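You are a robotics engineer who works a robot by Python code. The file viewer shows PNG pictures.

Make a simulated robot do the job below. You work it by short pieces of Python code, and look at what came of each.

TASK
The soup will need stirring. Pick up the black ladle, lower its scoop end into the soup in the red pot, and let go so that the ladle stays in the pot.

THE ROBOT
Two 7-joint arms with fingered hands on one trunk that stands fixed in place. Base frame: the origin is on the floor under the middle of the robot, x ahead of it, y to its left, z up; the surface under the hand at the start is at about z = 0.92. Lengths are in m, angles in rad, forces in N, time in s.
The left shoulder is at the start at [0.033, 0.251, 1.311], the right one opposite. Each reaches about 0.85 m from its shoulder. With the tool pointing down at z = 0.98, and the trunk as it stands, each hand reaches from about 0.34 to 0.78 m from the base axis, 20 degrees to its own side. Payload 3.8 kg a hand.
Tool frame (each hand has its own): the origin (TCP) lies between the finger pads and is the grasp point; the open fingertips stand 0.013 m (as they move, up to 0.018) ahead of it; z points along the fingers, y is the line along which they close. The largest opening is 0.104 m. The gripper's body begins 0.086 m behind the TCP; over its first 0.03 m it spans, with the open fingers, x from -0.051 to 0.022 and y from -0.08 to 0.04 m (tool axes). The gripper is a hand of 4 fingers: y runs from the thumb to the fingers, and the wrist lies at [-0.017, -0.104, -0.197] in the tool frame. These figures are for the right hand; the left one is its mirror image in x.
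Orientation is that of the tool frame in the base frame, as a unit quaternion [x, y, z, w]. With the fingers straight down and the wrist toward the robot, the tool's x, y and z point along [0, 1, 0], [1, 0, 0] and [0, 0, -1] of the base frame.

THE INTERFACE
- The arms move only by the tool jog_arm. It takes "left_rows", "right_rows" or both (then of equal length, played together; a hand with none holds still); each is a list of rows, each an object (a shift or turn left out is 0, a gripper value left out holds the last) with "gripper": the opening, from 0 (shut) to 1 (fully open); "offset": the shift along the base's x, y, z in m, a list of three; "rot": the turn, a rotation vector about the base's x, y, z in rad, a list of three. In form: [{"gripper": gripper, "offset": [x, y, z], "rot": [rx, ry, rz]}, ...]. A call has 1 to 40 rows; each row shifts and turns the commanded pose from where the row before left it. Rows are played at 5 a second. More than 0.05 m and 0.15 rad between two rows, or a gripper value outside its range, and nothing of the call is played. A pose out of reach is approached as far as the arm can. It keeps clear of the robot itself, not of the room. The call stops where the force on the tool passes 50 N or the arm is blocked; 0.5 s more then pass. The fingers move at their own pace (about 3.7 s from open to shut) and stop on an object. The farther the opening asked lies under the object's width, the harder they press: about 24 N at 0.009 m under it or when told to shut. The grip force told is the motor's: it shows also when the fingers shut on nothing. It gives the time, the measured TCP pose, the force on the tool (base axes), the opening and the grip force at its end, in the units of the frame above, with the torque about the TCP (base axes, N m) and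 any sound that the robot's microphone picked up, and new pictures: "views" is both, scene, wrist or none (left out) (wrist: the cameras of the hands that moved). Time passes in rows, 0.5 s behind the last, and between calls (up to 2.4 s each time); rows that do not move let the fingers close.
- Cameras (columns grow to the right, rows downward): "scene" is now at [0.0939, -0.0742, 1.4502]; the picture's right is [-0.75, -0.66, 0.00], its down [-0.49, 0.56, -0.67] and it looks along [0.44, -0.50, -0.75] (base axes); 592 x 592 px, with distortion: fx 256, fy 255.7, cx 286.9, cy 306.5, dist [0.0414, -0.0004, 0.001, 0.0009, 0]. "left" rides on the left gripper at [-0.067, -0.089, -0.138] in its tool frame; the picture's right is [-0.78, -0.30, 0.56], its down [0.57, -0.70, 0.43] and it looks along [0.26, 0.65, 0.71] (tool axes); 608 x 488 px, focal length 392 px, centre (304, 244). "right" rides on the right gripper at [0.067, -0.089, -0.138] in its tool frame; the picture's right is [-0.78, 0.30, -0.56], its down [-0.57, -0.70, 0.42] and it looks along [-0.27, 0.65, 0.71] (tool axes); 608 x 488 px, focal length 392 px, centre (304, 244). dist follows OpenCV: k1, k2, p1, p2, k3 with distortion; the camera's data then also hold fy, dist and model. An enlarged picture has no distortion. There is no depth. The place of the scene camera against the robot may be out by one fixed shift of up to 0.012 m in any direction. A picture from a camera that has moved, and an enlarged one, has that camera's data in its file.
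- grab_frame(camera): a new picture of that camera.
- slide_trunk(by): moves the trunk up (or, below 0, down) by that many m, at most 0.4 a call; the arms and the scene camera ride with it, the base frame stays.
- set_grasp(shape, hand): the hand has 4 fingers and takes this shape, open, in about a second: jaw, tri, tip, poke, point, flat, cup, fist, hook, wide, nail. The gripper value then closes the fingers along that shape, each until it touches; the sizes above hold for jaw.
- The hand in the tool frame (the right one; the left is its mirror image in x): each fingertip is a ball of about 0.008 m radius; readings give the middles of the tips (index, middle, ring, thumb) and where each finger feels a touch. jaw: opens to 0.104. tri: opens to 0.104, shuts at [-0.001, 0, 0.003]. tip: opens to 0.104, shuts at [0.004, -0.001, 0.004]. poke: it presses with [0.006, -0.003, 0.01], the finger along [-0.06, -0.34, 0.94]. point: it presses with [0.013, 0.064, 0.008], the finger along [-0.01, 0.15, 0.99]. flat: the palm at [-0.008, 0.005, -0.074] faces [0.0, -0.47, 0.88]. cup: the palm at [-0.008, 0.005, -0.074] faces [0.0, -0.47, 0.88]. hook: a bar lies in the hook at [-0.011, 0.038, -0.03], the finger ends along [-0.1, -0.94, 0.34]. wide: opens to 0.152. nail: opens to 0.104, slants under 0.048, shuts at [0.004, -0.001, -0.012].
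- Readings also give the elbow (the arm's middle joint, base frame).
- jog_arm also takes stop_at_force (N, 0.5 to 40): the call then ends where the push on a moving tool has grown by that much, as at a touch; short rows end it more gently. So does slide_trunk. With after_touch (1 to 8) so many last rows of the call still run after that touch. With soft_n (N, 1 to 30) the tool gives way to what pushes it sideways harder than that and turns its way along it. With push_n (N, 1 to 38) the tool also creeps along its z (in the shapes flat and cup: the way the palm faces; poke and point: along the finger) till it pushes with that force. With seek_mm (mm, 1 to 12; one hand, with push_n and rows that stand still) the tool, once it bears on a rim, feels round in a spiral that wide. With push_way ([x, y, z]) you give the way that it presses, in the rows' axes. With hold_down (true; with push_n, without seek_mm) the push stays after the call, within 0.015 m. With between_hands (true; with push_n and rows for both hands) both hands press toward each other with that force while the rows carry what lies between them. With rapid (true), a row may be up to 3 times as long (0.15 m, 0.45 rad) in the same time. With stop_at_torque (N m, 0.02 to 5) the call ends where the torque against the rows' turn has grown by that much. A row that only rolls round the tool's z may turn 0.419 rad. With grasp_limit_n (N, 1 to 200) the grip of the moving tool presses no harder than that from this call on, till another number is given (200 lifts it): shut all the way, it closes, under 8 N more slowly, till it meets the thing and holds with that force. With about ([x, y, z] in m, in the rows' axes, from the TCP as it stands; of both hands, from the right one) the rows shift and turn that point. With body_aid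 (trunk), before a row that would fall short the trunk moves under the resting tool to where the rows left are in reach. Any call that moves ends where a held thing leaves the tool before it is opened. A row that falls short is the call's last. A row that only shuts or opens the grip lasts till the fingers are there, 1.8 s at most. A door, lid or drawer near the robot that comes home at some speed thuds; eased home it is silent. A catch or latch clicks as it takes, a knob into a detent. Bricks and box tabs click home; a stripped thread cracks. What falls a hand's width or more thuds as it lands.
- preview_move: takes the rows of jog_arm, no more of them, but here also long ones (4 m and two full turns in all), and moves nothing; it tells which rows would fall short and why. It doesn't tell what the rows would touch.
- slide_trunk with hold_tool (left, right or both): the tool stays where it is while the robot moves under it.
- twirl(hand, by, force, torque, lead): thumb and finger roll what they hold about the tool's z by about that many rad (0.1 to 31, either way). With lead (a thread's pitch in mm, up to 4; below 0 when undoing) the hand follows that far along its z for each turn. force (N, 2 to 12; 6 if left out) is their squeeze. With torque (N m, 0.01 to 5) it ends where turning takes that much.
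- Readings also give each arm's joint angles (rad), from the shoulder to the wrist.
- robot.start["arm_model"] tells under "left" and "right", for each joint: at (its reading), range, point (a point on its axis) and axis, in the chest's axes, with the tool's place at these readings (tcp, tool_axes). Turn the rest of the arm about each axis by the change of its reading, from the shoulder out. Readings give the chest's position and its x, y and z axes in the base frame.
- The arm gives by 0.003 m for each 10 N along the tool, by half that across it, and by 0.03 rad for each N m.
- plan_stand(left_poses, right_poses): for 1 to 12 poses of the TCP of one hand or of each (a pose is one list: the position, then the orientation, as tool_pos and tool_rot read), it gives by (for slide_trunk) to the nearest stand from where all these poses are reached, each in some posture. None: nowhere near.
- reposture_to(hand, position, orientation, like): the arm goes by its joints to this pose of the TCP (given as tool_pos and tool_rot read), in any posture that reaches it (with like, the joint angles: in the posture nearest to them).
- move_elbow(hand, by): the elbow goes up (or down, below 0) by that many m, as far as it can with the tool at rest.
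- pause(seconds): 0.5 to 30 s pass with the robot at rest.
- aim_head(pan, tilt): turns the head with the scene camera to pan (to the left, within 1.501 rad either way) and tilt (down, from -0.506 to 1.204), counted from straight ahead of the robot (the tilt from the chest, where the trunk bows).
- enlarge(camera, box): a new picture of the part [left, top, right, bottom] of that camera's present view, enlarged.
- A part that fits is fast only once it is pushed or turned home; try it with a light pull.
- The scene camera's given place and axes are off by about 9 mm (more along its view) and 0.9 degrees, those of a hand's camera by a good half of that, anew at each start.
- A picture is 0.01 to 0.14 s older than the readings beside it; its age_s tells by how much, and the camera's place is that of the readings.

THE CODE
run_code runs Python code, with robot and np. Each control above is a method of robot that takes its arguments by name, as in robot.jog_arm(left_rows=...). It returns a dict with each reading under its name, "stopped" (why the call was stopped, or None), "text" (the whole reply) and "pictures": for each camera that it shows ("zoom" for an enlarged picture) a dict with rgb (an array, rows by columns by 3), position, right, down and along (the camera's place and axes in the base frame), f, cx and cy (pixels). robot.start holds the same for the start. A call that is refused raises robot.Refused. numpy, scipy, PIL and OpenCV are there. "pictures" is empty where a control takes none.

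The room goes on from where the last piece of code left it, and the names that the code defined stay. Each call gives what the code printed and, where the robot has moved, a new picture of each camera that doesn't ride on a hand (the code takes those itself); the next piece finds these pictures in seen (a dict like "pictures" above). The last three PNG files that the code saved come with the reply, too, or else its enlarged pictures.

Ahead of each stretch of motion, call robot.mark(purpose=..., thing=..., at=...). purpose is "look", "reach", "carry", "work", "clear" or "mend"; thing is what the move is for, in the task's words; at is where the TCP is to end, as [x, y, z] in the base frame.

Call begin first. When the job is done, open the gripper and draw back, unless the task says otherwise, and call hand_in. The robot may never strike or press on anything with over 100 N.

Request:
begin()

```text
The code runs in /workdir/runs/start0.
t: 0.0
left_tool_pos: [0.4932, -0.0681, 1.2653]
left_tool_rot: [0.707, 0.707, 0.0, -0.002]
left_wrist_force: [0.7, 0.4, -0.2]
left_ft_torque: [0.05, -0.05, 0.0]
left_opening: 0.1038
left_grasp_force: 0.1
left_shape: jaw
left_fingertips: [[-0.012, 0.0594, 0.003], [0.0104, 0.0593, 0.0029], [0.0349, 0.0598, 0.0], [0.0003, -0.0602, 0.0007]]
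left_joint angles: [1.527, -0.079, -0.991, 1.538, 0.723, -2.016, 1.187]
left_elbow: [0.3537, 0.1987, 1.3041]
right_tool_pos: [0.355, -0.3652, 1.3541]
right_tool_rot: [0.707, 0.707, 0.0, -0.002]
right_wrist_force: [0.3, 0.4, 0.1]
right_ft_torque: [0.02, 0.03, -0.04]
right_opening: 0.1037
right_grasp_force: 0.1
right_shape: jaw
right_fingertips: [[0.0111, 0.059, 0.0031], [-0.0109, 0.0599, 0.004], [-0.0353, 0.059, -0.0006], [-0.0003, -0.0607, 0.0016]]
right_joint angles: [1.489, 1.232, -0.456, 2.154, 1.578, -2.014, 0.787]
right_elbow: [0.1527, -0.5508, 1.3201]
trunk travel left (down, up): [-0.462, 0.294]
chest position: [0.0175, -0.0017, 1.3105]
chest axes: [[0.9993, 0.0003, -0.0382], [-0.0002, 1.0, 0.0016], [0.0382, -0.0016, 0.9993]]
head pan, tilt: [-0.853, 0.84]
at 0 s; pictures: scene
```

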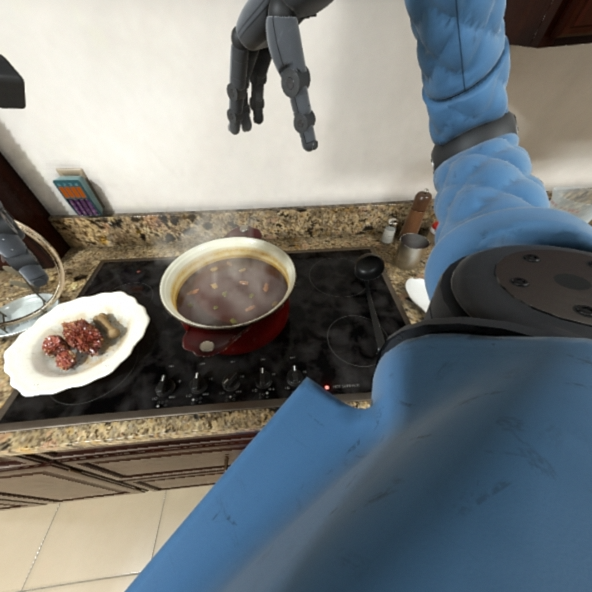

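```python
from PIL import Image
print(robot.start.keys())
s=robot.start['pictures']['scene']
print({k:v for k,v in s.items() if k!='rgb'})
print(robot.start['arm_model'])
z=robot.enlarge(camera='scene',box=[320,220,460,380])
Image.fromarray(z['pictures']['zoom']['rgb']).save('a.png')
r=robot.grab_frame(camera='right'); Image.fromarray(r['pictures']['right']['rgb']).save('b.png')
l=robot.grab_frame(camera='left'); Image.fromarray(l['pictures']['left']['rgb']).save('c.png')
print({k:v for k,v in r['pictures']['right'].items() if k!='rgb'})
print({k:v for k,v in l['pictures']['left'].items() if k!='rgb'})
print({k:v for k,v in z['pictures']['zoom'].items() if k!='rgb'})
```

```text
dict_keys(['stopped', 'text', 't', 'left_tool_pos', 'left_tool_rot', 'left_wrist_force', 'left_ft_torque', 'left_opening', 'left_grasp_force', 'left_shape', 'left_fingertips', 'left_joint angles', 'left_elbow', 'right_tool_pos', 'right_tool_rot', 'right_wrist_force', 'right_ft_torque', 'right_opening', 'right_grasp_force', 'right_shape', 'right_fingertips', 'right_joint angles', 'right_elbow', 'trunk travel left (down, up)', 'chest position', 'chest axes', 'head pan, tilt', 'pictures', 'arm_model'])
{'position': array([ 0.0939, -0.0742,  1.4502]), 'right': array([-0.7533, -0.6577,  0.001 ]), 'down': array([-0.4911,  0.5614, -0.6661]), 'along': array([ 0.4375, -0.5023, -0.7459]), 'f': 256.0, 'cx': 286.9, 'cy': 306.5, 'fy': 255.7, 'dist': array([ 0.0414, -0.0004,  0.001 ,  0.0009,  0.    ]), 'model': 'radial', 'age_s': 0.019}
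{'left': {'at': [1.52716, -0.07906, -0.99152, 1.53798, 0.72292, -2.01655, 1.187], 'range': [[-1.15192, 2.96706], [-0.40143, 2.56563], [-2.56563, 2.56563], [0.03491, 2.51327], [-2.86234, 2.86234], [-2.00713, 2.00713], [-3.00197, 3.00197]], 'point': [[0.0163, 0.1837, 0.0005], [0.0164, 0.2528, 0.0004], [0.1127, 0.2451, -0.0036], [0.3362, 0.2026, 0.0036], [0.3646, 0.1215, 0.0542], [0.3623, -0.0476, 0.1653], [0.3972, -0.0477, 0.1228]], 'axis': [[-0.0001, -1.0, 0.0016], [0.0408, 0.0016, 0.9992], [-0.996, 0.0792, 0.0406], [-0.0774, -0.5471, -0.8335], [0.0112, 0.8355, -0.5494], [-0.7176, -0.3759, -0.5862], [-0.6331, 0.0014, 0.7741]], 'slides': [False, False, False, False, False, False, False], 'tcp': [0.4745, -0.0648, -0.0269], 'tool_axes': [[-0.0003, 1.0, -0.0021], [0.9992, 0.0004, 0.0398], [0.0398, -0.0021, -0.9992]]}, 'right': {'at': [1.48894, 1.2315, -0.45553, 2.15321, 1.57708, -2.01359, 0.78767], 'range': [[-1.15192, 2.96706], [-0.40143, 2.56563], [-2.56563, 2.56563], [0.03491, 2.51327], [-2.86234, 2.86234], [-2.00713, 2.00713], [-3.00197, 3.00197]], 'point': [[0.0163, -0.1795, 0.001], [0.0163, -0.2485, 0.0012], [0.0484, -0.3398, -0.0012], [0.1376, -0.5482, 0.0187], [0.1748, -0.508, 0.102], [0.2198, -0.378, 0.2505], [0.2546, -0.3781, 0.2079]], 'axis': [[-0.0001, -1.0, 0.0016], [-0.079, -0.0016, -0.9969], [0.3317, -0.9431, -0.0248], [-0.8095, -0.298, 0.5059], [0.2222, 0.6421, 0.7338], [0.5485, -0.7045, 0.4504], [0.6332, -0.0018, -0.774]], 'slides': [False, False, False, False, False, False, False], 'tcp': [0.332, -0.3617, 0.0582], 'tool_axes': [[0.0, 1.0, -0.0023], [0.9992, 0.0001, 0.0399], [0.0399, -0.0023, -0.9992]]}}
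{'position': array([ 0.2663, -0.2991,  1.4931]), 'right': array([ 0.298 , -0.7761,  0.5558]), 'down': array([-0.7015, -0.573 , -0.4239]), 'along': array([ 0.6474, -0.2635, -0.7151]), 'f': 391.8, 'cx': 304.0, 'cy': 244.0, 'age_s': 0.036}
{'position': array([ 0.4039, -0.1364,  1.4011]), 'right': array([-0.2965, -0.7759, -0.5569]), 'down': array([-0.7023,  0.5723, -0.4233]), 'along': array([ 0.6471,  0.2656, -0.7146]), 'f': 391.8, 'cx': 304.0, 'cy': 244.0, 'age_s': 0.029}
{'position': array([ 0.0939, -0.0742,  1.4502]), 'right': array([-0.7533, -0.6577,  0.001 ]), 'down': array([-0.4911,  0.5614, -0.6661]), 'along': array([ 0.4375, -0.5023, -0.7459]), 'f': 950.5, 'cx': -80.4, 'cy': 320.0, 'age_s': 0.019}
at 0 s; pictures: a.png, b.png, c.png
```

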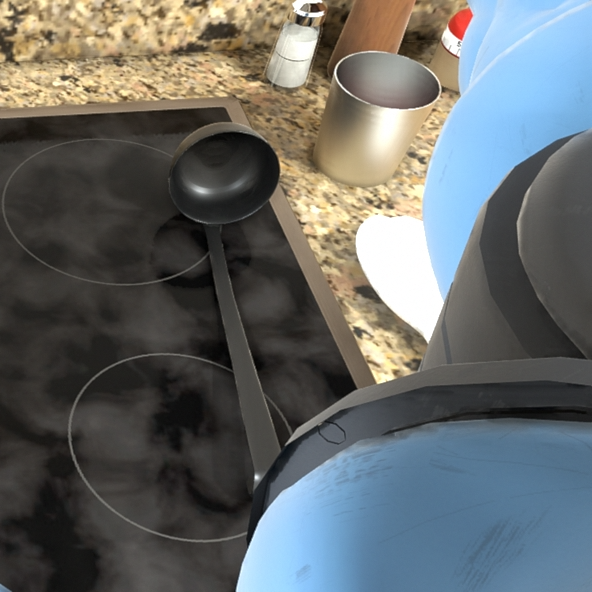

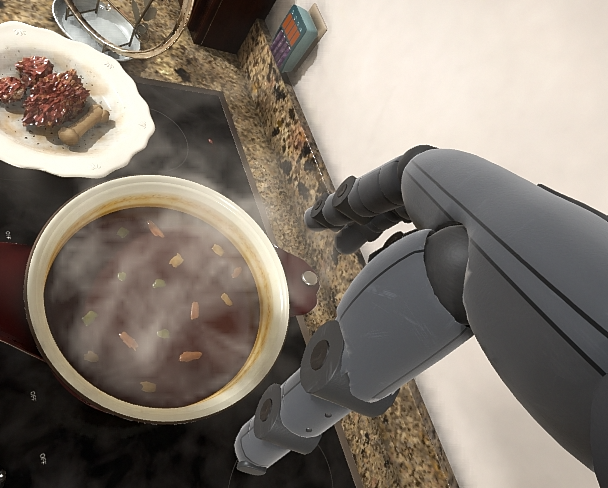

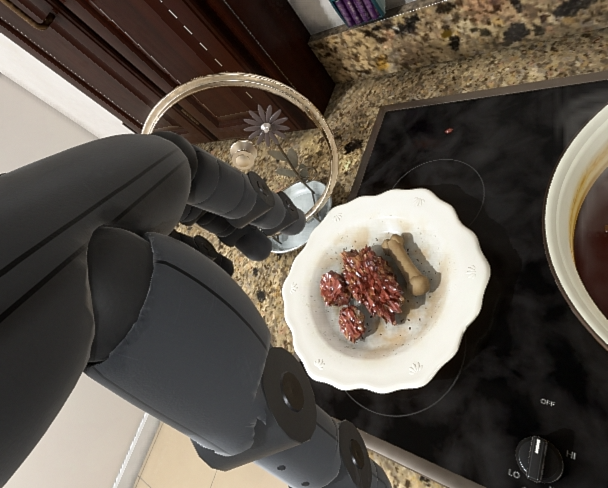

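```python
import cv2
from scipy.spatial.transform import Rotation as R
def ray(c,u,v):
    if 'dist' in c and c.get('dist') is not None:
        K=np.array([[c['f'],0,c['cx']],[0,c.get('fy',c['f']),c['cy']],[0,0,1]])
        x,y=cv2.undistortPoints(np.array([[[u,v]]],float),K,np.array(c['dist']))[0,0]
    else:
        x=(u-c['cx'])/c['f'];y=(v-c['cy'])/c.get('fy',c['f'])
    d=np.array(c['right'])*x+np.array(c['down'])*y+np.array(c['along'])
    return np.array(c['position']),d/np.linalg.norm(d)
def onz(c,u,v,z):
    p,d=ray(c,u,v); return p+d*(z-p[2])/d[2]
def proj(c,P):
    P=np.atleast_2d(P)-c['position']
    q=np.stack([P@c['right'],P@c['down'],P@c['along']],1)
    if 'dist' in c and c.get('dist') is not None:
        K=np.array([[c['f'],0,c['cx']],[0,c.get('fy',c['f']),c['cy']],[0,0,1]])
        return cv2.projectPoints(q,np.zeros(3),np.zeros(3),K,np.array(c['dist']))[0][:,0]
    return np.stack([q[:,0]/q[:,2]*c['f']+c['cx'],q[:,1]/q[:,2]*c.get('fy',c['f'])+c['cy']],1)
def tri(*rs):
    A=np.zeros((3,3));b=np.zeros(3)
    for p,d in rs:
        M=np.eye(3)-np.outer(d,d);A+=M;b+=M@p
    X=np.linalg.solve(A,b)
    return X,[np.linalg.norm(np.cross(X-p,d)) for p,d in rs]
np.set_printoptions(precision=4,suppress=True)
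S0=s;Z0=z['pictures']['zoom'];R0=r['pictures']['right'];L0=l['pictures']['left']
for n,uv in dict(bowl=(224,175),neck=(213,228),h=(265,470),hobTR=(237,97)).items():
    print(n,onz(Z0,*uv,0.92),onz(Z0,*uv,0.96))
Zp=robot.enlarge(camera='scene',box=[145,210,315,380])['pictures']['zoom']
Image.fromarray(Zp['rgb']).save('a.png')
Zr=robot.enlarge(camera='right',box=[0,140,340,450])['pictures']['zoom']
Image.fromarray(Zr['rgb']).save('b.png')
Zl=robot.enlarge(camera='scene',box=[0,220,200,420])['pictures']['zoom']
Image.fromarray(Zl['rgb']).save('c.png')
print(Zr['rgb'].shape)
```

```text
bowl [ 0.3172 -0.7317  0.92  ] [ 0.3003 -0.6821  0.96  ]
neck [ 0.2905 -0.6655  0.92  ] [ 0.2756 -0.6209  0.96  ]
h [ 0.1477 -0.481   0.92  ] [ 0.1436 -0.4503  0.96  ]
hobTR [ 0.3649 -0.8422  0.92  ] [ 0.3444 -0.7843  0.96  ]
(488, 608, 3)
at 0 s; pictures: a.png, b.png, c.png
```

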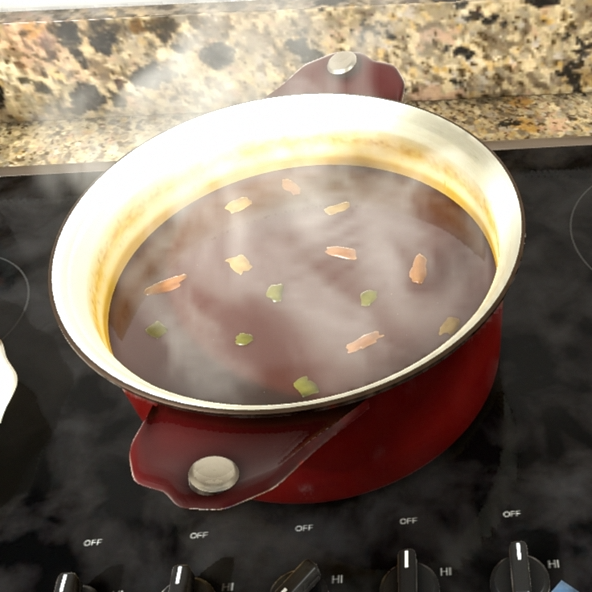

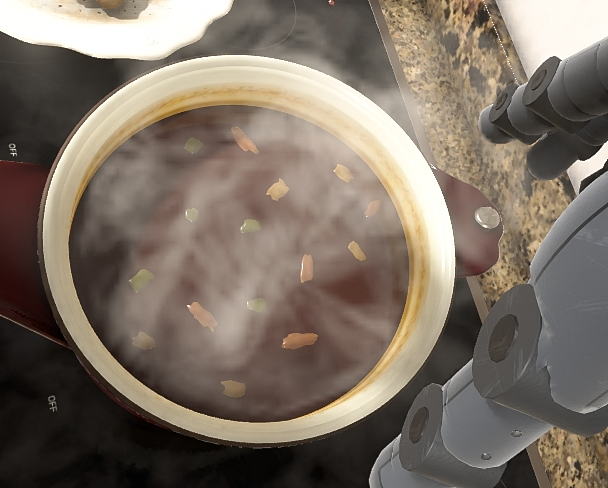

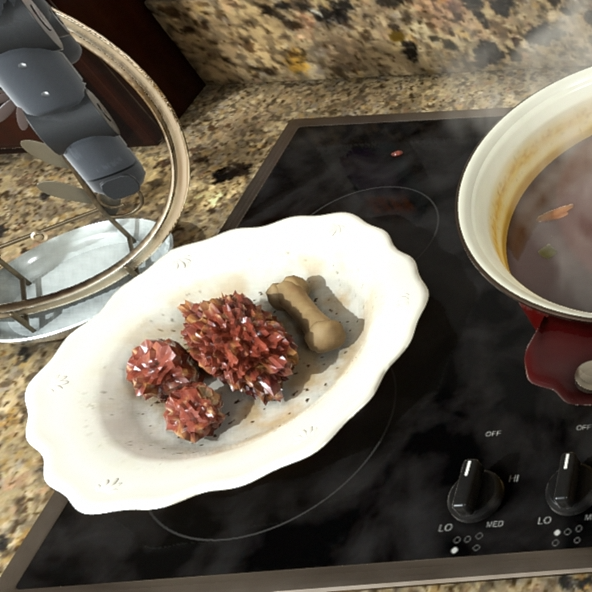

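```python
pairs=[((342,63),(487,217)),((166,284),(245,140)),((156,329),(193,145)),((239,264),(277,189)),((238,205),(343,172)),((291,186),(373,208)),((337,208),(357,251)),((341,253),(307,268)),((418,268),(299,341)),((368,297),(256,305)),((364,342),(202,315)),((305,385),(141,279)),((244,339),(191,214)),((275,293),(250,226)),((449,326),(233,388))]
for a,b in pairs: print(tri(ray(Zp,*a),ray(Zr,*b)))
print('crumb',tri(ray(Zl,397,153),ray(R0,210,141),ray(L0,449,131)))
print('crumb',tri(ray(R0,210,141),ray(L0,449,131)))
print('corner',tri(ray(Zl,290,120),ray(R0,222,91),ray(L0,380,106)))
print('OFF',tri(ray(Zl,493,433),ray(L0,547,402)))
from scipy.optimize import least_squares
def circ(pts):
    pts=np.array(pts)[:,:2]
    f=least_squares(lambda p:np.linalg.norm(pts-p[:2],axis=1)-p[2],[*pts.mean(0),0.1]);return f.x,np.abs(f.fun).max()
rimS=[(50,275),(75,205),(150,139),(240,103),(330,93),(420,107),(490,150),(524,225),(505,300),(440,362),(350,402),(260,415),(170,405),(90,364)]
rimR=[(40,240),(60,160),(120,90),(220,54),(320,73),(400,130),(445,200),(454,275),(430,355),(360,425),(260,447),(170,428),(90,368),(50,300)]
for zz in (1.02,1.04,1.05,1.06,1.07,1.08):
    print(zz,circ([onz(Zp,*p,zz) for p in rimS]),circ([onz(Zr,*p,zz) for p in rimR]))
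```

```text
(array([ 0.6213, -0.4921,  1.0477]), [np.float64(0.0014457229665211671), np.float64(0.001445722966521151)])
(array([ 0.5817, -0.2692,  0.9833]), [np.float64(0.0006927855318578511), np.float64(0.000692785531857839)])
(array([ 0.5492, -0.2382,  0.9831]), [np.float64(0.0010100278280511421), np.float64(0.0010100278280511848)])
(array([ 0.5567, -0.3172,  0.9849]), [np.float64(0.0007003593267347959), np.float64(0.0007003593267346845)])
(array([ 0.6117, -0.3594,  0.9852]), [np.float64(0.0005419943074285086), np.float64(0.0005419943074282309)])
(array([ 0.5959, -0.402 ,  0.9869]), [np.float64(0.0009781634134123586), np.float64(0.0009781634134123265)])
(array([ 0.5472, -0.4081,  0.9869]), [np.float64(0.0010497544469393009), np.float64(0.0010497544469393074)])
(array([ 0.5083, -0.3765,  0.9842]), [np.float64(0.0011650178021184482), np.float64(0.0011650178021183205)])
(array([ 0.4487, -0.4002,  0.989 ]), [np.float64(0.0015887250214356643), np.float64(0.0015887250214355983)])
(array([ 0.4564, -0.3557,  0.9875]), [np.float64(0.0010708794376291812), np.float64(0.0010708794376292732)])
(array([ 0.4295, -0.3253,  0.9846]), [np.float64(0.0007097827951261434), np.float64(0.0007097827951261674)])
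(array([ 0.4306, -0.2733,  0.985 ]), [np.float64(0.001139989674965178), np.float64(0.0011399896749652635)])
(array([ 0.4946, -0.2725,  0.9841]), [np.float64(0.0007544381757011858), np.float64(0.0007544381757010676)])
(array([ 0.5137, -0.3163,  0.9833]), [np.float64(0.0010625723081641504), np.float64(0.001062572308164065)])
(array([ 0.3942, -0.3742,  0.9863]), [np.float64(0.0009322474468222376), np.float64(0.0009322474468221507)])
crumb (array([ 0.852 , -0.2431,  0.9205]), [np.float64(0.0053358540080455765), np.float64(0.0036157238517357357), np.float64(0.006153623758633527)])
crumb (array([ 0.8306, -0.2441,  0.9434]), [np.float64(0.0019872863209631107), np.float64(0.0019872863209630127)])
corner (array([ 1.0159, -0.1941,  0.9085]), [np.float64(0.0042810475316172845), np.float64(0.0035711559191416403), np.float64(0.005506570501851519)])
OFF (array([ 0.4734, -0.1253,  0.9321]), [np.float64(0.005433878031219725), np.float64(0.0054338780312197625)])
1.02 (array([ 0.524 , -0.3499,  0.1691]), np.float64(0.002895000356131411)) (array([ 0.5106, -0.3392,  0.1648]), np.float64(0.002501298775279409))
1.04 (array([ 0.504 , -0.3371,  0.1612]), np.float64(0.002760411776772026)) (array([ 0.5003, -0.3375,  0.1578]), np.float64(0.0023955579684539208))
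1.05 (array([ 0.494 , -0.3306,  0.1573]), np.float64(0.002693117487189395)) (array([ 0.4951, -0.3367,  0.1543]), np.float64(0.002342687565421331))
1.06 (array([ 0.484 , -0.3242,  0.1534]), np.float64(0.0026258231966568013)) (array([ 0.49  , -0.3358,  0.1508]), np.float64(0.002289817162112323))
1.07 (array([ 0.474 , -0.3178,  0.1494]), np.float64(0.0025585289072276862)) (array([ 0.4848, -0.335 ,  0.1474]), np.float64(0.002236946758858771))
1.08 (array([ 0.464 , -0.3114,  0.1455]), np.float64(0.0024912339955873164)) (array([ 0.4796, -0.3341,  0.1439]), np.float64(0.002184076355337655))
at 0 s; pictures: none, as the robot has not moved
```

```python
def gam(im,g=0.6): return (255*(im/255.)**g).astype(np.uint8)
Za=robot.enlarge(camera='scene',box=[340,245,400,305])['pictures']['zoom']
Image.fromarray(gam(Za['rgb'])).save('a.png')
Zb=robot.enlarge(camera='scene',box=[340,295,420,375])['pictures']['zoom']
Image.fromarray(gam(Zb['rgb'])).save('b.png')
Zc=robot.enlarge(camera='scene',box=[370,0,592,260])['pictures']['zoom']
Image.fromarray(Zc['rgb']).save('c.png')
```

```text
at 0 s; pictures: a.png, b.png, c.png
```

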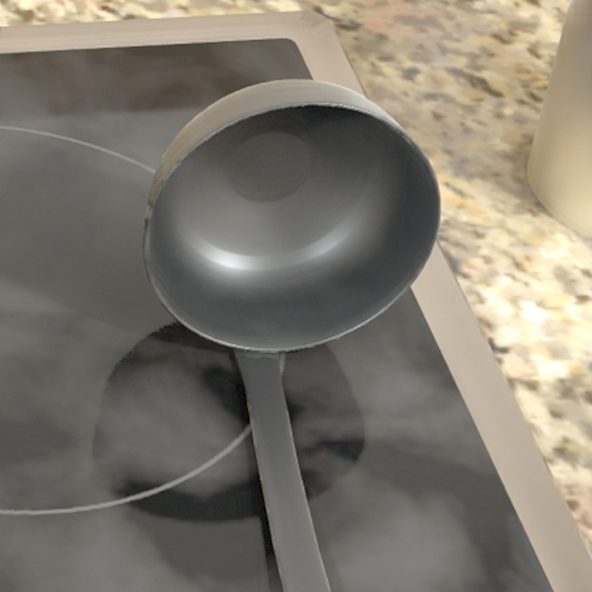

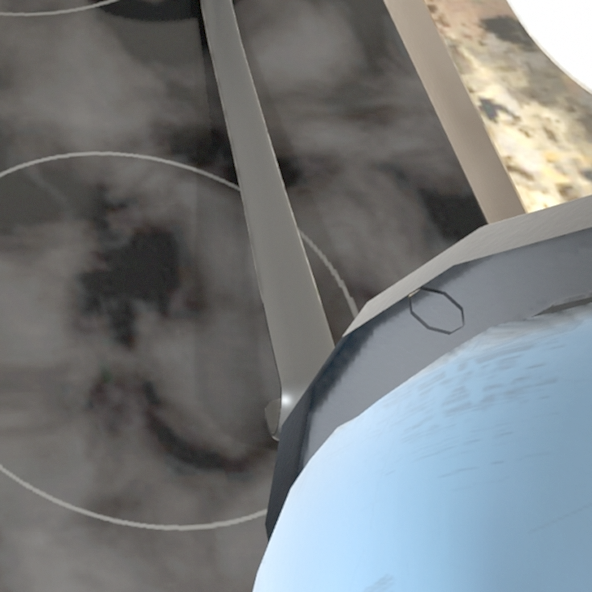

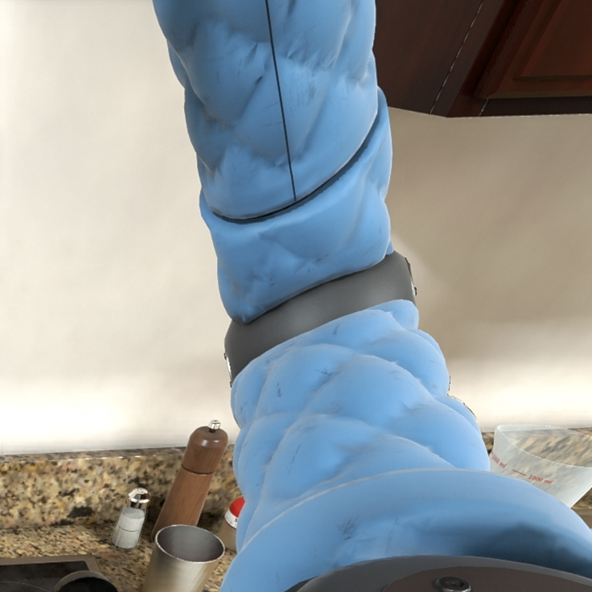

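```python
im=Zb['rgb'].astype(float)
Image.fromarray(np.clip((im-10)*3,0,255).astype(np.uint8)).save('a.png')
H=0.925
print('neck',onz(Za,262,355,H+0.005))
print('neck w',onz(Za,250,420,H+0.008),onz(Za,289,412,H+0.008))
for h in (0.015,0.02,0.025,0.03,0.035):
    P=onz(Zb,281,395,H+h); Q=P.copy();Q[2]=H-h
    print(h,P,proj(Zb,Q))
print('w',onz(Zb,273,345,H+.025),onz(Zb,333,345,H+.025))
print('near rivet',onz(Zp,213,474,1.047))
# hob edges
for n,uv in dict(a=(0,430),b=(280,405),c=(372,400),d=(372,249),e=(410,322)).items(): print(n,onz(S0,*uv,H))
print('cup',onz(Z0,360,165,H),'white',onz(Z0,358,240,H+0.02),onz(Z0,425,335,H+0.02))
def Rtool(phi,pitch):
    # phi: azimuth of the scoop direction (tool -x); pitch: scoop down
    d=np.array([np.cos(phi),np.sin(phi),0]);up=np.array([0,0,1.])
    x=-(d*np.cos(pitch)-up*np.sin(pitch)); y=np.cross(up,d); zz=np.cross(x,y)
    return R.from_matrix(np.stack([x,y,zz],1))
cur=robot.start
def pose(r): return np.array(r['right_tool_pos']),R.from_quat(r['right_tool_rot'])
p0,q0=pose(cur)
def longrows(p,q,way):
    rows=[]
    for pp,qq in way:
        rows.append(dict(offset=list(map(float,np.array(pp)-p)),rot=list(map(float,(qq*q.inv()).as_rotvec()))));p,q=np.array(pp),qq
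    return rows
D=np.deg2rad
for phi in (-55,-25,-10,10):
    d=np.array([np.cos(D(phi)),np.sin(D(phi)),0]);T=np.array([0.497,-0.335,1.09])-0.18*d
    way=[((0.18,-0.51,1.08),Rtool(D(-55),D(6))),((0.18,-0.51,0.945),Rtool(D(-55),D(6))),((0.2,-0.48,1.15),Rtool(D(-50),D(15))),(T+[0,0,0.15],Rtool(D(phi),D(50))),(T,Rtool(D(phi),D(50)))]
    print(phi,robot.preview_move(right_rows=longrows(p0,q0,way))['text'])
```

```text
neck [ 0.2882 -0.6571  0.93  ]
neck w [ 0.2756 -0.6265  0.933 ] [ 0.2687 -0.637   0.933 ]
0.015 [ 0.1491 -0.4579  0.94  ] [[256.7986 445.1394]]
0.02 [ 0.1485 -0.4542  0.945 ] [[248.7938 461.6776]]
0.025 [ 0.148  -0.4504  0.95  ] [[240.8303 478.1307]]
0.03 [ 0.1474 -0.4467  0.955 ] [[232.9076 494.4993]]
0.035 [ 0.1469 -0.4429  0.96  ] [[225.0256 510.784 ]]
w [ 0.1587 -0.4655  0.95  ] [ 0.1445 -0.4779  0.95  ]
near rivet [ 0.3773 -0.1742  1.047 ]
a [0.6009 0.1528 0.925 ]
b [ 0.2356 -0.2158  0.925 ]
c [ 0.1006 -0.3487  0.925 ]
d [ 0.3568 -0.8179  0.925 ]
e [ 0.1272 -0.597   0.925 ]
cup [ 0.2329 -0.8153  0.925 ] white [ 0.1902 -0.6992  0.945 ] [ 0.1134 -0.6377  0.945 ]
-55 every row is in reach
right fingertips at the last pose, as now bent (base frame): [[0.435, -0.145, 1.098], [0.444, -0.156, 1.08], [0.453, -0.172, 1.064], [0.342, -0.221, 1.09]]
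-25 every row is in reach
right fingertips at the last pose, as now bent (base frame): [[0.348, -0.201, 1.098], [0.361, -0.206, 1.08], [0.378, -0.214, 1.064], [0.306, -0.312, 1.09]]
-10 every row is in reach
right fingertips at the last pose, as now bent (base frame): [[0.318, -0.243, 1.098], [0.332, -0.245, 1.08], [0.35, -0.249, 1.064], [0.307, -0.362, 1.09]]
10 every row is in reach
right fingertips at the last pose, as now bent (base frame): [[0.298, -0.309, 1.098], [0.312, -0.306, 1.08], [0.33, -0.304, 1.064], [0.327, -0.425, 1.09]]
at 0 s; pictures: scene, a.png
```

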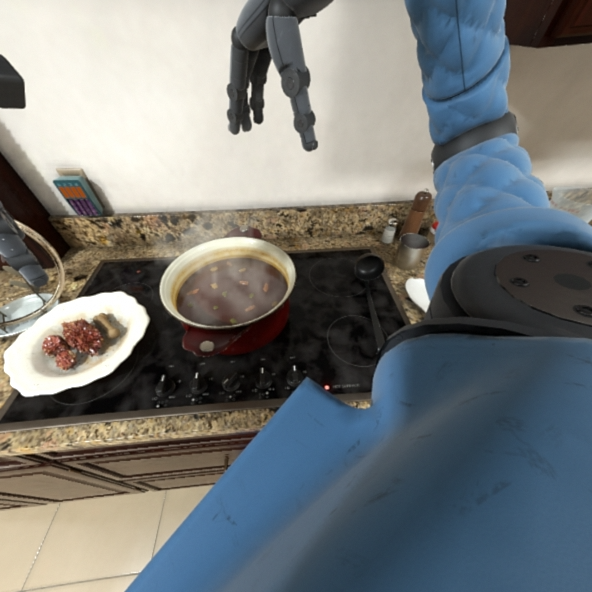

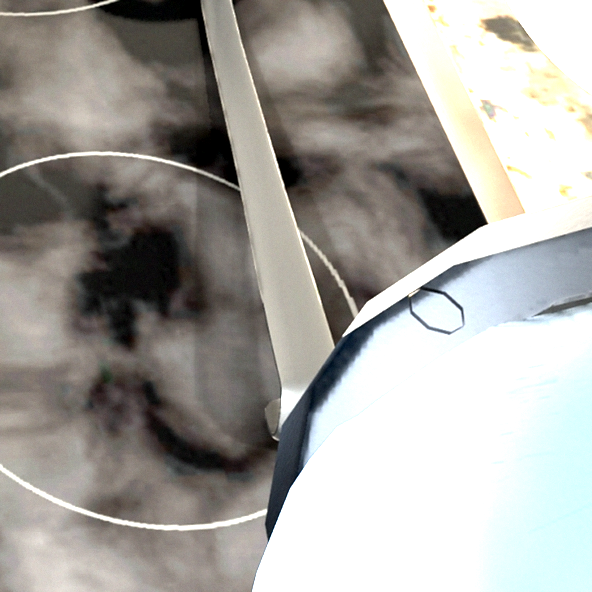

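```python
from scipy.spatial.transform import Slerp
cmd_p,cmd_q=pose(robot.start); cmd_g=1.0
def mkrows(ps,qs,gs=None):
    rows=[];p,q=cmd_p,cmd_q
    for i,(pp,qq) in enumerate(zip(ps,qs)):
        row=dict(offset=list(map(float,np.array(pp)-p)),rot=list(map(float,(qq*q.inv()).as_rotvec())))
        if gs is not None: row['gripper']=float(gs[i])
        rows.append(row);p,q=np.array(pp),qq
    return rows
def line(p,q,n,g=None,ease=True):
    t=np.arange(1,n+1)/n
    e=(1-np.cos(np.pi*t))/2 if ease else t
    rv=(q*cmd_q.inv()).as_rotvec()
    return [cmd_p+(np.array(p)-cmd_p)*a for a in e],[R.from_rotvec(rv*a)*cmd_q for a in e],(None if g is None else [cmd_g+(g-cmd_g)*a for a in t])
def play(ps,qs,gs=None,**kw):
    global cmd_p,cmd_q,cmd_g,cur
    cur=robot.jog_arm(right_rows=mkrows(ps,qs,gs),**kw)
    if cur['stopped']: cmd_p,cmd_q=pose(cur)
    else: cmd_p,cmd_q=np.array(ps[-1]),qs[-1]
    if gs is not None: cmd_g=gs[-1]
    print('\n'.join(x for x in cur['text'].split('\n') if not x.startswith('left')))
    return cur
robot.mark(purpose='reach',thing='black ladle',at=[0.19,-0.52,1.08])
play(*line([0.19,-0.52,1.08],Rtool(D(-55),D(8)),13,g=0.55),views='both')
R1=cur['pictures']['right'];S1=cur['pictures']['scene']
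Image.fromarray(gam(R1['rgb'])).save('a.png')
```

```text
t: 3.8
right_tool_pos: [0.1873, -0.5196, 1.08]
right_tool_rot: [0.463, 0.884, 0.033, -0.06]
right_wrist_force: [0.4, 0.3, -0.6]
right_ft_torque: [0.0, 0.0, 0.0]
right_opening: 0.0568
right_grasp_force: 0.1
right_shape: jaw
right_fingertips: [[0.0099, 0.0359, 0.0035], [-0.011, 0.0362, 0.0043], [-0.0329, 0.0373, 0.0006], [0.0, -0.0365, 0.0026]]
right_joint angles: [1.581, 2.285, -1.679, 2.044, 2.138, -1.143, -0.972]
right_elbow: [-0.155, -0.5121, 1.3136]
right joints allow a turn about the tool's z of: [1.222, -2.618]
trunk travel left (down, up): [-0.462, 0.294]
chest position: [0.0151, -0.0021, 1.3109]
chest axes: [[0.9993, 0.0001, -0.0373], [0.0, 1.0, 0.0018], [0.0373, -0.0018, 0.9993]]
head pan, tilt: [-0.853, 0.84]
at 4 s; pictures: scene, a.png
```

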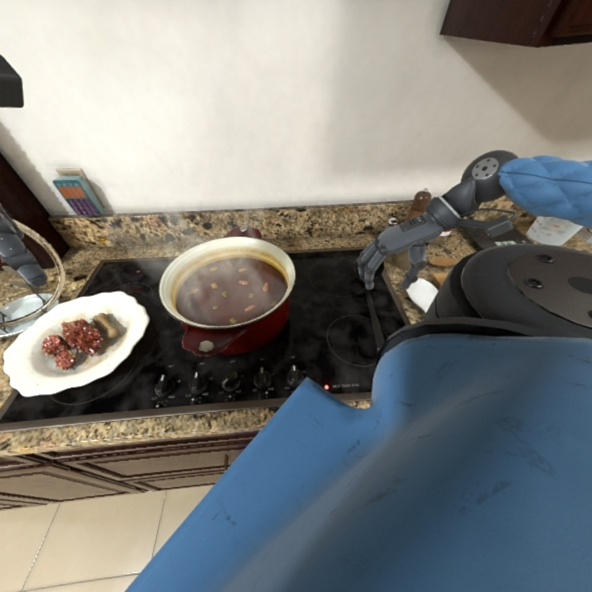

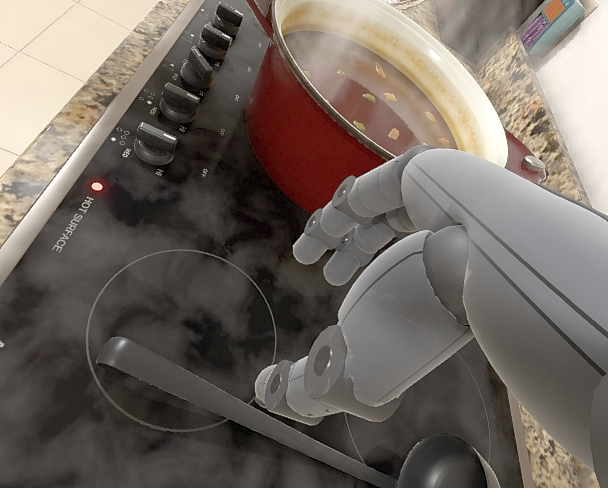

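```python
Y1=robot.enlarge(camera='right',box=[70,300,270,460])['pictures']['zoom']
Image.fromarray(gam(Y1['rgb'])).save('a.png')
Y2=robot.enlarge(camera='right',box=[260,290,510,488])['pictures']['zoom']
Image.fromarray(gam(Y2['rgb'])).save('b.png')
Y3=robot.enlarge(camera='scene',box=[300,275,425,400])['pictures']['zoom']
Image.fromarray(gam(Y3['rgb'])).save('c.png')
print({k:v for k,v in R1.items() if k!='rgb'});print({k:v for k,v in Y1.items() if k!='rgb'});print({k:v for k,v in Y3.items() if k!='rgb'})
```

```text
{'position': array([ 0.087 , -0.5302,  1.2278]), 'right': array([ 0.723 , -0.5261,  0.4478]), 'down': array([-0.285 , -0.8176, -0.5005]), 'along': array([ 0.6294,  0.2341, -0.7409]), 'f': 391.8, 'cx': 304.0, 'cy': 244.0, 'age_s': 0.044}
{'position': array([ 0.087 , -0.5302,  1.2278]), 'right': array([ 0.723 , -0.5261,  0.4478]), 'down': array([-0.285 , -0.8176, -0.5005]), 'along': array([ 0.6294,  0.2341, -0.7409]), 'f': 1191.0, 'cx': 711.4, 'cy': -169.4, 'age_s': 0.044}
{'position': array([ 0.0925, -0.0745,  1.4496]), 'right': array([-0.7534, -0.6575,  0.0001]), 'down': array([-0.4903,  0.5617, -0.6665]), 'along': array([ 0.4382, -0.5022, -0.7455]), 'f': 1217.1, 'cx': -58.9, 'cy': 149.7, 'age_s': 0.027}
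at 4 s; pictures: a.png, b.png, c.png
```

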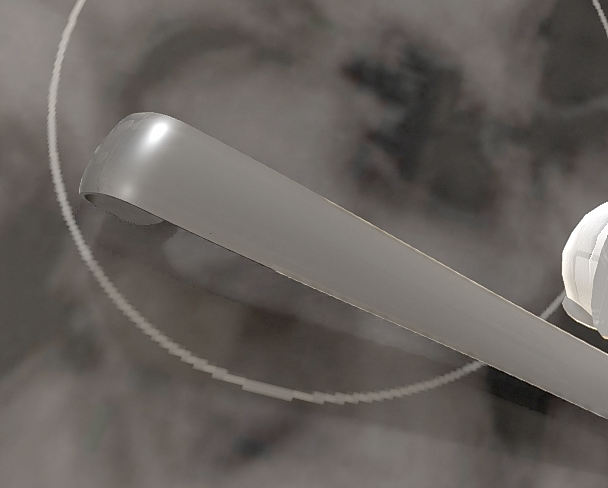

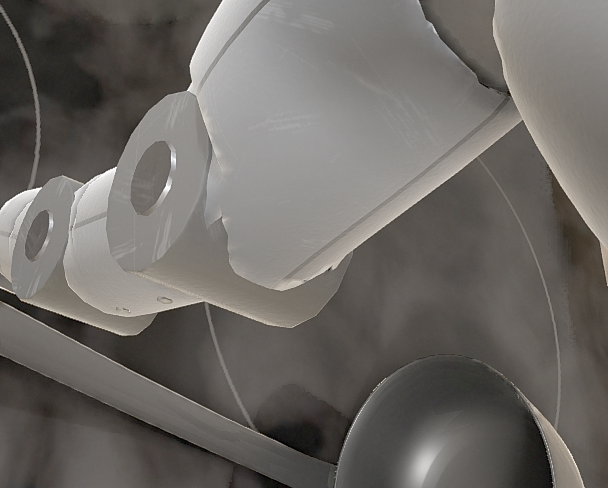

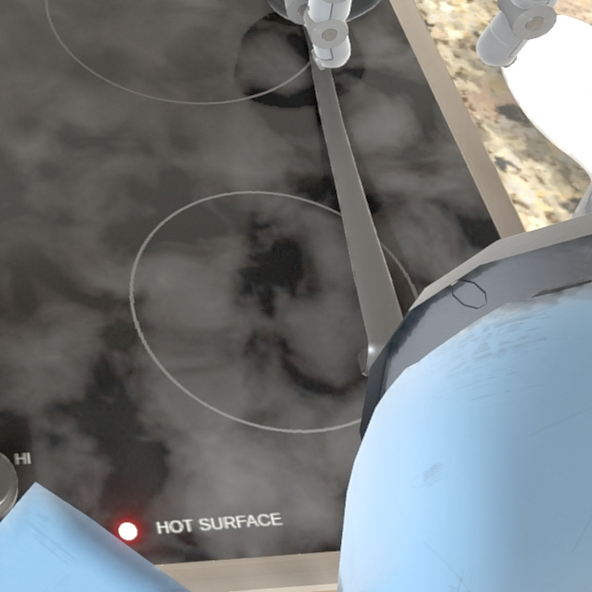

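```python
print('lamp',tri(ray(Y3,128,531),ray(R1,97,186)))
print('neck',tri(ray(Za,262,353),ray(Y2,333,480)))
print('bend',tri(ray(Zb,281,395),ray(Y1,160,113)))
print('OFF5',tri(ray(Zp,512,513),ray(R1,205,173)))
print('rivet',tri(ray(Zp,342,63),ray(R1,535,163),ray(Zr,487,217)))
ringS=[(131,295),(150,235),(200,199),(260,192),(325,207),(410,285),(350,424),(290,431),(220,411),(160,364)]
ringR=[(86,335),(100,292),(135,260),(185,249),(230,264),(263,297),(276,340),(265,385),(210,427),(170,432),(125,414),(96,377)]
for zz in (0.91,0.92,0.925,0.93,0.94):
    print(zz,circ([onz(Y3,*p,zz) for p in ringS]),circ([onz(R1,*p,zz) for p in ringR]))
def plane(c1,a,c2,b):
    p,d1=ray(c1,*a);_,d2=ray(c2,*b);n=np.cross(d1,d2);return p,n/np.linalg.norm(n)
def hit(pl,r):
    p,n=pl;o,d=r;return o+d*((p-o)@n)/(d@n)
plL=plane(Zb,(201,0),Zb,(279,380));plR=plane(Zb,(232,0),Zb,(333,345))
for uv in [(175,119),(327,201),(470,277),(605,353)]: print('L',hit(plL,ray(Y1,*uv)))
for uv in [(100,356),(255,431),(325,463)]: print('L',hit(plL,ray(Y2,*uv)))
for uv in [(110,197),(280,272),(480,361),(605,418)]: print('R',hit(plR,ray(Y1,*uv)))
for uv in [(100,402),(290,486)]: print('R',hit(plR,ray(Y2,*uv)))
def tips(r):
    p,q=pose(r);return p+q.apply(np.array(r['right_fingertips']))
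from PIL import ImageDraw
def draw(c,P,rad=None,fn='a.png',g=0.6):
    im=Image.fromarray(gam(c['rgb'],g));d=ImageDraw.Draw(im)
    for X,(u,v) in zip(np.atleast_2d(P),proj(c,P)):
        rr=2 if rad is None else rad*c['f']/((X-c['position'])@c['along'])
        d.ellipse([u-rr,v-rr,u+rr,v+rr],outline=(255,0,0))
    im.save(fn)
Y4=robot.enlarge(camera='right',box=[210,220,440,420])['pictures']['zoom']
draw(Y4,tips(cur),0.008,'a.png',1)
Y5=robot.enlarge(camera='scene',box=[345,225,435,305])['pictures']['zoom']
draw(Y5,tips(cur),0.008,'b.png',1)
```

```text
lamp (array([ 0.1866, -0.3127,  0.9174]), [np.float64(9.540192466050465e-05), np.float64(9.540192466050354e-05)])
neck (array([ 0.2865, -0.6552,  0.9307]), [np.float64(0.0019194844670914815), np.float64(0.0019194844670913963)])
bend (array([ 0.148 , -0.4548,  0.9441]), [np.float64(0.000606870079338348), np.float64(0.0006068700793382817)])
OFF5 (array([ 0.2902, -0.3205,  0.9171]), [np.float64(0.00030011881176760885), np.float64(0.00030011881176750385)])
rivet (array([ 0.6163, -0.4879,  1.0518]), [np.float64(0.0012570533264016838), np.float64(0.0022247853938388027), np.float64(0.002837139570539549)])
0.91 (array([ 0.2035, -0.4731,  0.0766]), np.float64(0.0006236517211604398)) (array([ 0.2031, -0.4634,  0.0762]), np.float64(0.001293015497212252))
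0.92 (array([ 0.2014, -0.4657,  0.0752]), np.float64(0.0006120940538294345)) (array([ 0.1995, -0.4655,  0.0738]), np.float64(0.0012523290446376373))
0.925 (array([ 0.2004, -0.462 ,  0.0745]), np.float64(0.0006063152205466743)) (array([ 0.1976, -0.4666,  0.0726]), np.float64(0.0012319858185932536))
0.93 (array([ 0.1994, -0.4583,  0.0738]), np.float64(0.0006005363869751312)) (array([ 0.1958, -0.4676,  0.0714]), np.float64(0.0012116425917650109))
0.94 (array([ 0.1973, -0.4509,  0.0724]), np.float64(0.0005889787197288776)) (array([ 0.1922, -0.4697,  0.0691]), np.float64(0.001170956139346549))
L [ 0.1497 -0.4572  0.9435]
L [ 0.1722 -0.4887  0.9394]
L [ 0.1948 -0.5204  0.9356]
L [ 0.2178 -0.5532  0.9304]
L [ 0.2354 -0.5784  0.9265]
L [ 0.2727 -0.6286  0.9233]
L [ 0.2905 -0.652   0.9226]
R [ 0.1318 -0.4673  0.9438]
R [ 0.1562 -0.4981  0.9404]
R [ 0.1876 -0.5379  0.9357]
R [ 0.2091 -0.5653  0.9321]
R [ 0.2269 -0.5887  0.9283]
R [ 0.2747 -0.649   0.9214]
at 4 s; pictures: a.png, b.png
```

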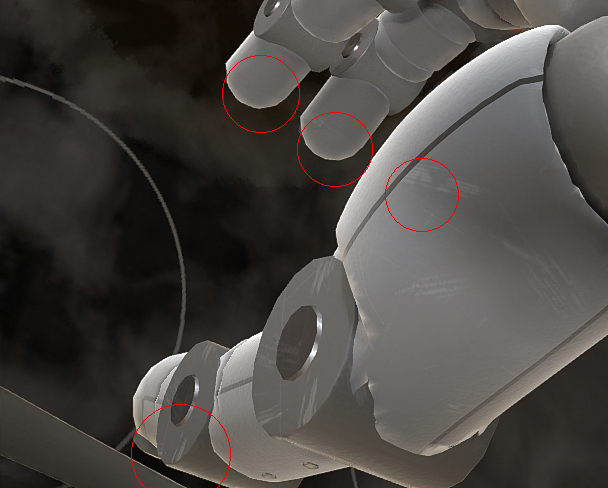

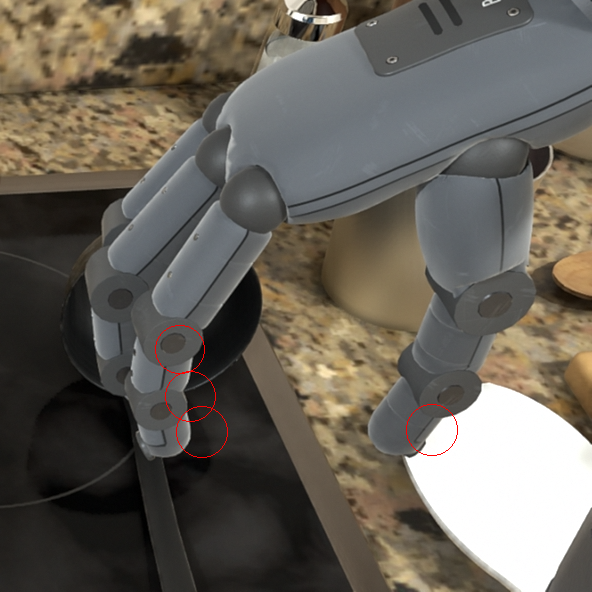

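```python
Y6=robot.enlarge(camera='right',box=[270,10,490,186])['pictures']['zoom']
Image.fromarray(Y6['rgb']).save('a.png')
Y7=robot.enlarge(camera='right',box=[40,80,260,260])['pictures']['zoom']
Image.fromarray(Y7['rgb']).save('b.png')
Y8=robot.enlarge(camera='scene',box=[240,320,370,420])['pictures']['zoom']
Image.fromarray(Y8['rgb']).save('c.png')
V=np.array([tri(ray(Zp,*a),ray(Zr,*b))[0] for a,b in pairs]);print(proj(Y6,V).round())
cur1=cur
```

```text
[[740. 436.]
 [311. 194.]
 [236. 151.]
 [339. 263.]
 [450. 317.]
 [488. 383.]
 [444. 407.]
 [352. 369.]
 [309. 424.]
 [256. 341.]
 [169. 297.]
 [105. 205.]
 [203. 202.]
 [281. 270.]
 [178. 398.]]
at 4 s; pictures: a.png, b.png, c.png
```

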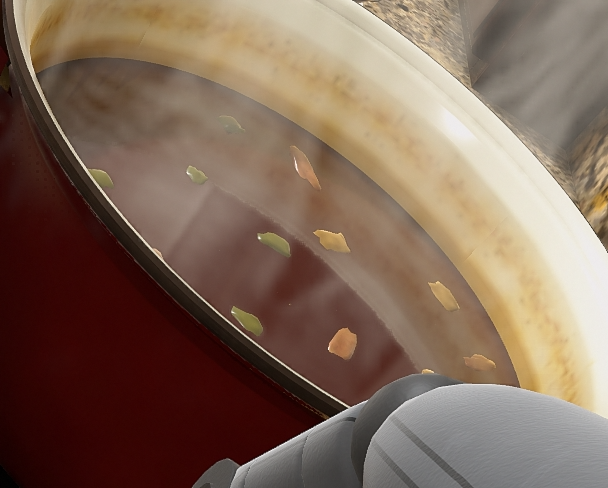

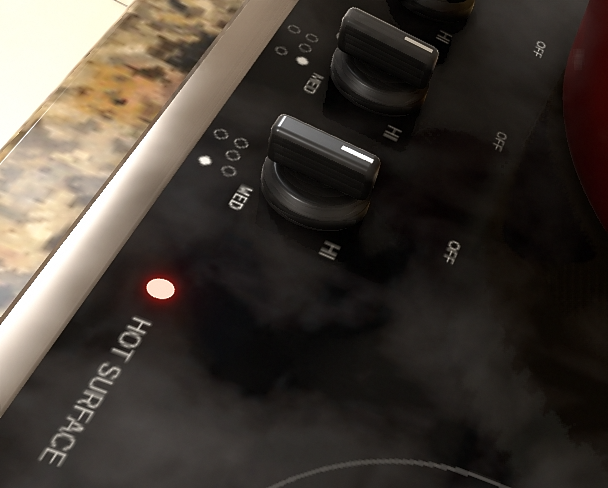

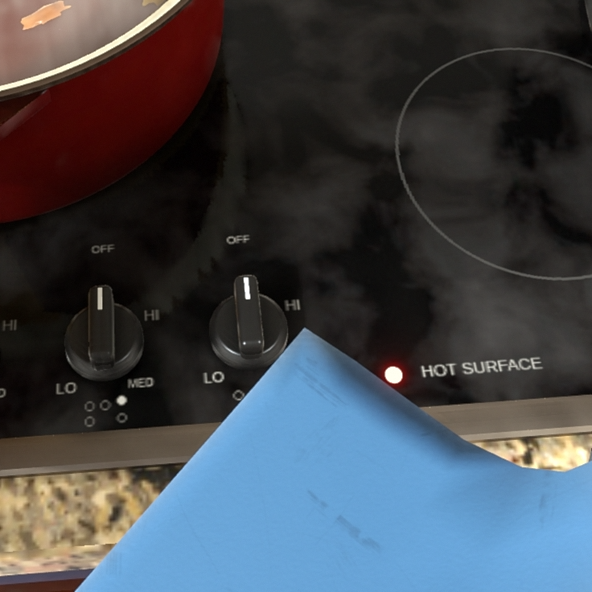

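```python
for c in (S0,S1,Z0,Zp,Zl,Za,Zb,Y3,Y5,Y8): c['cam']='s'
for c in (R0,R1,Zr,Y1,Y2,Y4,Y6,Y7): c['cam']='r'
def corr(c,x):
    e=x[:6] if c['cam']=='s' else x[6:12]
    M=np.stack([c['right'],c['down'],c['along']],1)
    M2=M@R.from_rotvec(e[3:]).as_matrix()
    d={k:v for k,v in c.items()};d['position']=c['position']+M@e[:3];d['right'],d['down'],d['along']=M2.T
    return d
y6={1:(306,168),2:(231,124),3:(332,241),4:(443,296),5:(480,362),7:(343,344),9:(247,320),12:(196,175),13:(274,244)}
tracks=[]
for i,(a,b) in enumerate(pairs):
    t=[(Zp,a),(Zr,b)]
    if i in y6:t.append((Y6,y6[i]))
    if i==0:t.append((R1,(535,163)))
    tracks.append((t,'soup' if i else None))
tracks+=[([(Y8,(393,375)),(Y7,(160,289))],'hob'),([(Y8,(238,240)),(Y7,(452,252)),(R0,(43,459))],'hob'),([(Y8,(103,249)),(Y7,(500,141)),(Zr,(52,404))],'hob'),([(Y8,(121,400)),(Y7,(302,61))],'hob'),([(Y8,(292,305)),(Y7,(328,251))],'hob'),([(Y8,(536,364)),(Y7,(52,457))],'hob'),([(Zl,(397,153)),(R0,(210,141))],'hob'),([(Zp,(93,542)),(Zr,(13,150))],'hob'),([(Za,(262,353)),(Y2,(333,480))],None)]
T1=tips(cur1)
known=[(Y4,(263,71),T1[0]),(Y4,(337,123),T1[1]),(Y4,(181,402),T1[3]),(Y5,(165,432),T1[0]),(Y5,(395,430),T1[3])]
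def res(x,verbose=False):
    out=list(x[:3]/np.array([.008,.008,.01]))+list(x[3:6]/D(.6))+list(x[6:9]/.004)+list(x[9:12]/D(.35))
    for t,k in tracks:
        rs=[ray(corr(c,x),*uv) for c,uv in t];X,e=tri(*rs)
        for p,d in rs: out+=list(np.cross(X-p,d)/np.linalg.norm(X-p)/0.0015)
        if k=='hob':out.append((X[2]-x[12])/0.002)
        if k=='soup':out.append((X[2]-x[13])/0.002)
        if verbose:print(k,X,np.round(e,4))
    for c,uv,X in known:
        p,d=ray(corr(c,x),*uv);e=np.cross(X-p,d);out+=list(e/0.0012)
        if verbose:print('tip',e)
    return np.array(out)
f=least_squares(res,np.r_[np.zeros(12),0.92,0.985],x_scale=0.01);X=f.x;print(X,f.cost);res(X,True)
C=lambda c:corr(c,X)
def handle():
    plL=plane(C(Zb),(201,0),C(Zb),(279,380));plR=plane(C(Zb),(232,0),C(Zb),(333,345))
    Lp=[hit(plL,ray(C(Y1),*uv)) for uv in [(175,119),(327,201),(470,277),(605,353)]]+[hit(plL,ray(C(Y2),*uv)) for uv in [(100,356),(255,431),(325,463)]]
    Rp=[hit(plR,ray(C(Y1),*uv)) for uv in [(110,197),(280,272),(480,361),(605,418)]]+[hit(plR,ray(C(Y2),*uv)) for uv in [(100,402),(290,486)]]
    return np.array(Lp),np.array(Rp)
Lp,Rp=handle();print(Lp);print(Rp)
for zz in (1.035,1.04,1.045,1.05,1.055):
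    print(zz,circ([onz(C(Zp),*p,zz) for p in rimS]),circ([onz(C(Zr),*p,zz) for p in rimR]))
```

```text
[ 0.0137 -0.0047 -0.0006 -0.0066 -0.0048  0.0052 -0.0005  0.0036 -0.0094
 -0.0066 -0.0001 -0.0004  0.9187  0.9971] 12.245015080014163
None [ 0.6065 -0.4931  1.0539] [0.0002 0.0003 0.0003]
soup [ 0.5632 -0.2716  0.9969] [0.0004 0.0002 0.0002]
soup [ 0.5315 -0.2412  0.9969] [0.0001 0.0001 0.0001]
soup [ 0.5398 -0.3188  0.9965] [0.0003 0.0003 0.0001]
soup [ 0.5936 -0.3602  0.9965] [0.0004 0.0005 0.0003]
soup [ 0.5783 -0.402   0.9976] [0.0001 0.0004 0.0005]
soup [ 0.5313 -0.4085  0.9968] [0.0001 0.0001]
soup [ 0.4917 -0.3764  0.9962] [0.0003 0.0005 0.0003]
soup [ 0.4342 -0.4003  0.9994] [0.0007 0.0007]
soup [ 0.442  -0.3567  0.9976] [0.0005 0.0003 0.0003]
soup [ 0.4147 -0.3263  0.9968] [0.0002 0.0002]
soup [ 0.4155 -0.2752  0.9981] [0.0001 0.0001]
soup [ 0.4783 -0.2747  0.9971] [0.0002 0.0002 0.    ]
soup [ 0.4968 -0.3174  0.9962] [0.0001 0.0003 0.0002]
soup [ 0.3803 -0.3744  0.9975] [0.0001 0.0001]
hob [ 0.179  -0.3185  0.9189] [0.0001 0.0001]
hob [ 0.2825 -0.3263  0.9186] [0.0004 0.0003 0.0002]
hob [ 0.3316 -0.2768  0.9187] [0.0003 0.0004 0.0002]
hob [ 0.2686 -0.225   0.9185] [0.0001 0.0001]
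hob [ 0.2378 -0.3156  0.9186] [0.0002 0.0002]
hob [ 0.1306 -0.3678  0.9191] [0.0002 0.0002]
hob [ 0.8464 -0.2448  0.9204] [0.0008 0.0008]
hob [ 0.4804 -0.1279  0.9171] [0.0003 0.0003]
None [ 0.2804 -0.664   0.9285] [0. 0.]
tip [-0.0002  0.0002 -0.0001]
tip [-0.0002 -0.0007 -0.0003]
tip [0.0007 0.0009 0.0003]
tip [-0.0001 -0.0003  0.0003]
tip [ 0.0006 -0.0003  0.0005]
[[ 0.1422 -0.4631  0.9455]
 [ 0.1648 -0.4949  0.9411]
 [ 0.1877 -0.5269  0.9369]
 [ 0.211  -0.5602  0.9313]
 [ 0.229  -0.5858  0.9272]
 [ 0.2669 -0.6369  0.9235]
 [ 0.2851 -0.6609  0.9226]]
[[ 0.1241 -0.4731  0.9454]
 [ 0.1488 -0.5042  0.9416]
 [ 0.1807 -0.5446  0.9364]
 [ 0.2025 -0.5725  0.9324]
 [ 0.2207 -0.5964  0.9284]
 [ 0.2695 -0.6581  0.9206]]
1.035 (array([ 0.5025, -0.3482,  0.1633]), np.float64(0.0019809903355798297)) (array([ 0.4933, -0.3394,  0.1606]), np.float64(0.0024005972510471596))
1.04 (array([ 0.4975, -0.3451,  0.1613]), np.float64(0.001957339949092418)) (array([ 0.4907, -0.3389,  0.1589]), np.float64(0.002374673406404876))
1.045 (array([ 0.4925, -0.3419,  0.1594]), np.float64(0.0019336895641647867)) (array([ 0.4882, -0.3385,  0.1572]), np.float64(0.0023487495618345067))
1.05 (array([ 0.4875, -0.3388,  0.1574]), np.float64(0.0019100391781970982)) (array([ 0.4856, -0.338 ,  0.1554]), np.float64(0.002322825717245569))
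1.055 (array([ 0.4826, -0.3357,  0.1555]), np.float64(0.0018863887927464407)) (array([ 0.4831, -0.3376,  0.1537]), np.float64(0.0022969018735103652))
at 4 s; pictures: none, as the robot has not moved
```

```python
cmd_p=pose(cur)[0]
robot.mark(purpose='reach',thing='black ladle',at=[0.176,-0.525,0.938])
QG=Rtool(D(-53.2),D(9))
G=np.array([0.176,-0.525,0.938])
play(*line(G-0.04*QG.apply([0,0,1]),QG,7,g=0.42),views='both')
cur2=cur
R2=cur['pictures']['right'];R2['cam']='r'
W1=robot.enlarge(camera='right',box=[60,190,400,463])['pictures']['zoom'];W1['cam']='r'
draw(C(W1),np.vstack([Lp,Rp,tips(cur)]),None,'a.png')
W2=robot.enlarge(camera='scene',box=[335,260,435,360])['pictures']['zoom'];W2['cam']='s'
draw(C(W2),np.vstack([Lp,Rp,tips(cur)]),None,'b.png')
```

```text
t: 5.7
right_tool_pos: [0.1806, -0.5296, 0.9779]
right_tool_rot: [0.447, 0.891, 0.037, -0.069]
right_wrist_force: [0.6, 0.3, -0.1]
right_ft_torque: [0.0, 0.05, -0.03]
right_opening: 0.0435
right_grasp_force: 0.0
right_shape: jaw
right_fingertips: [[0.0092, 0.0302, 0.0039], [-0.0111, 0.0295, 0.0043], [-0.0315, 0.0299, 0.0001], [-0.0002, -0.0298, 0.0035]]
right_joint angles: [1.672, 2.204, -2.039, 1.888, 2.115, -0.995, -1.208]
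right_elbow: [-0.1366, -0.5271, 1.288]
right joints allow a turn about the tool's z of: [0.698, -2.443]
trunk travel left (down, up): [-0.462, 0.294]
chest position: [0.0152, -0.0023, 1.3114]
chest axes: [[0.9993, 0.0001, -0.0373], [0.0, 1.0, 0.002], [0.0373, -0.002, 0.9993]]
head pan, tilt: [-0.853, 0.84]
at 6 s; pictures: scene, a.png, b.png
```

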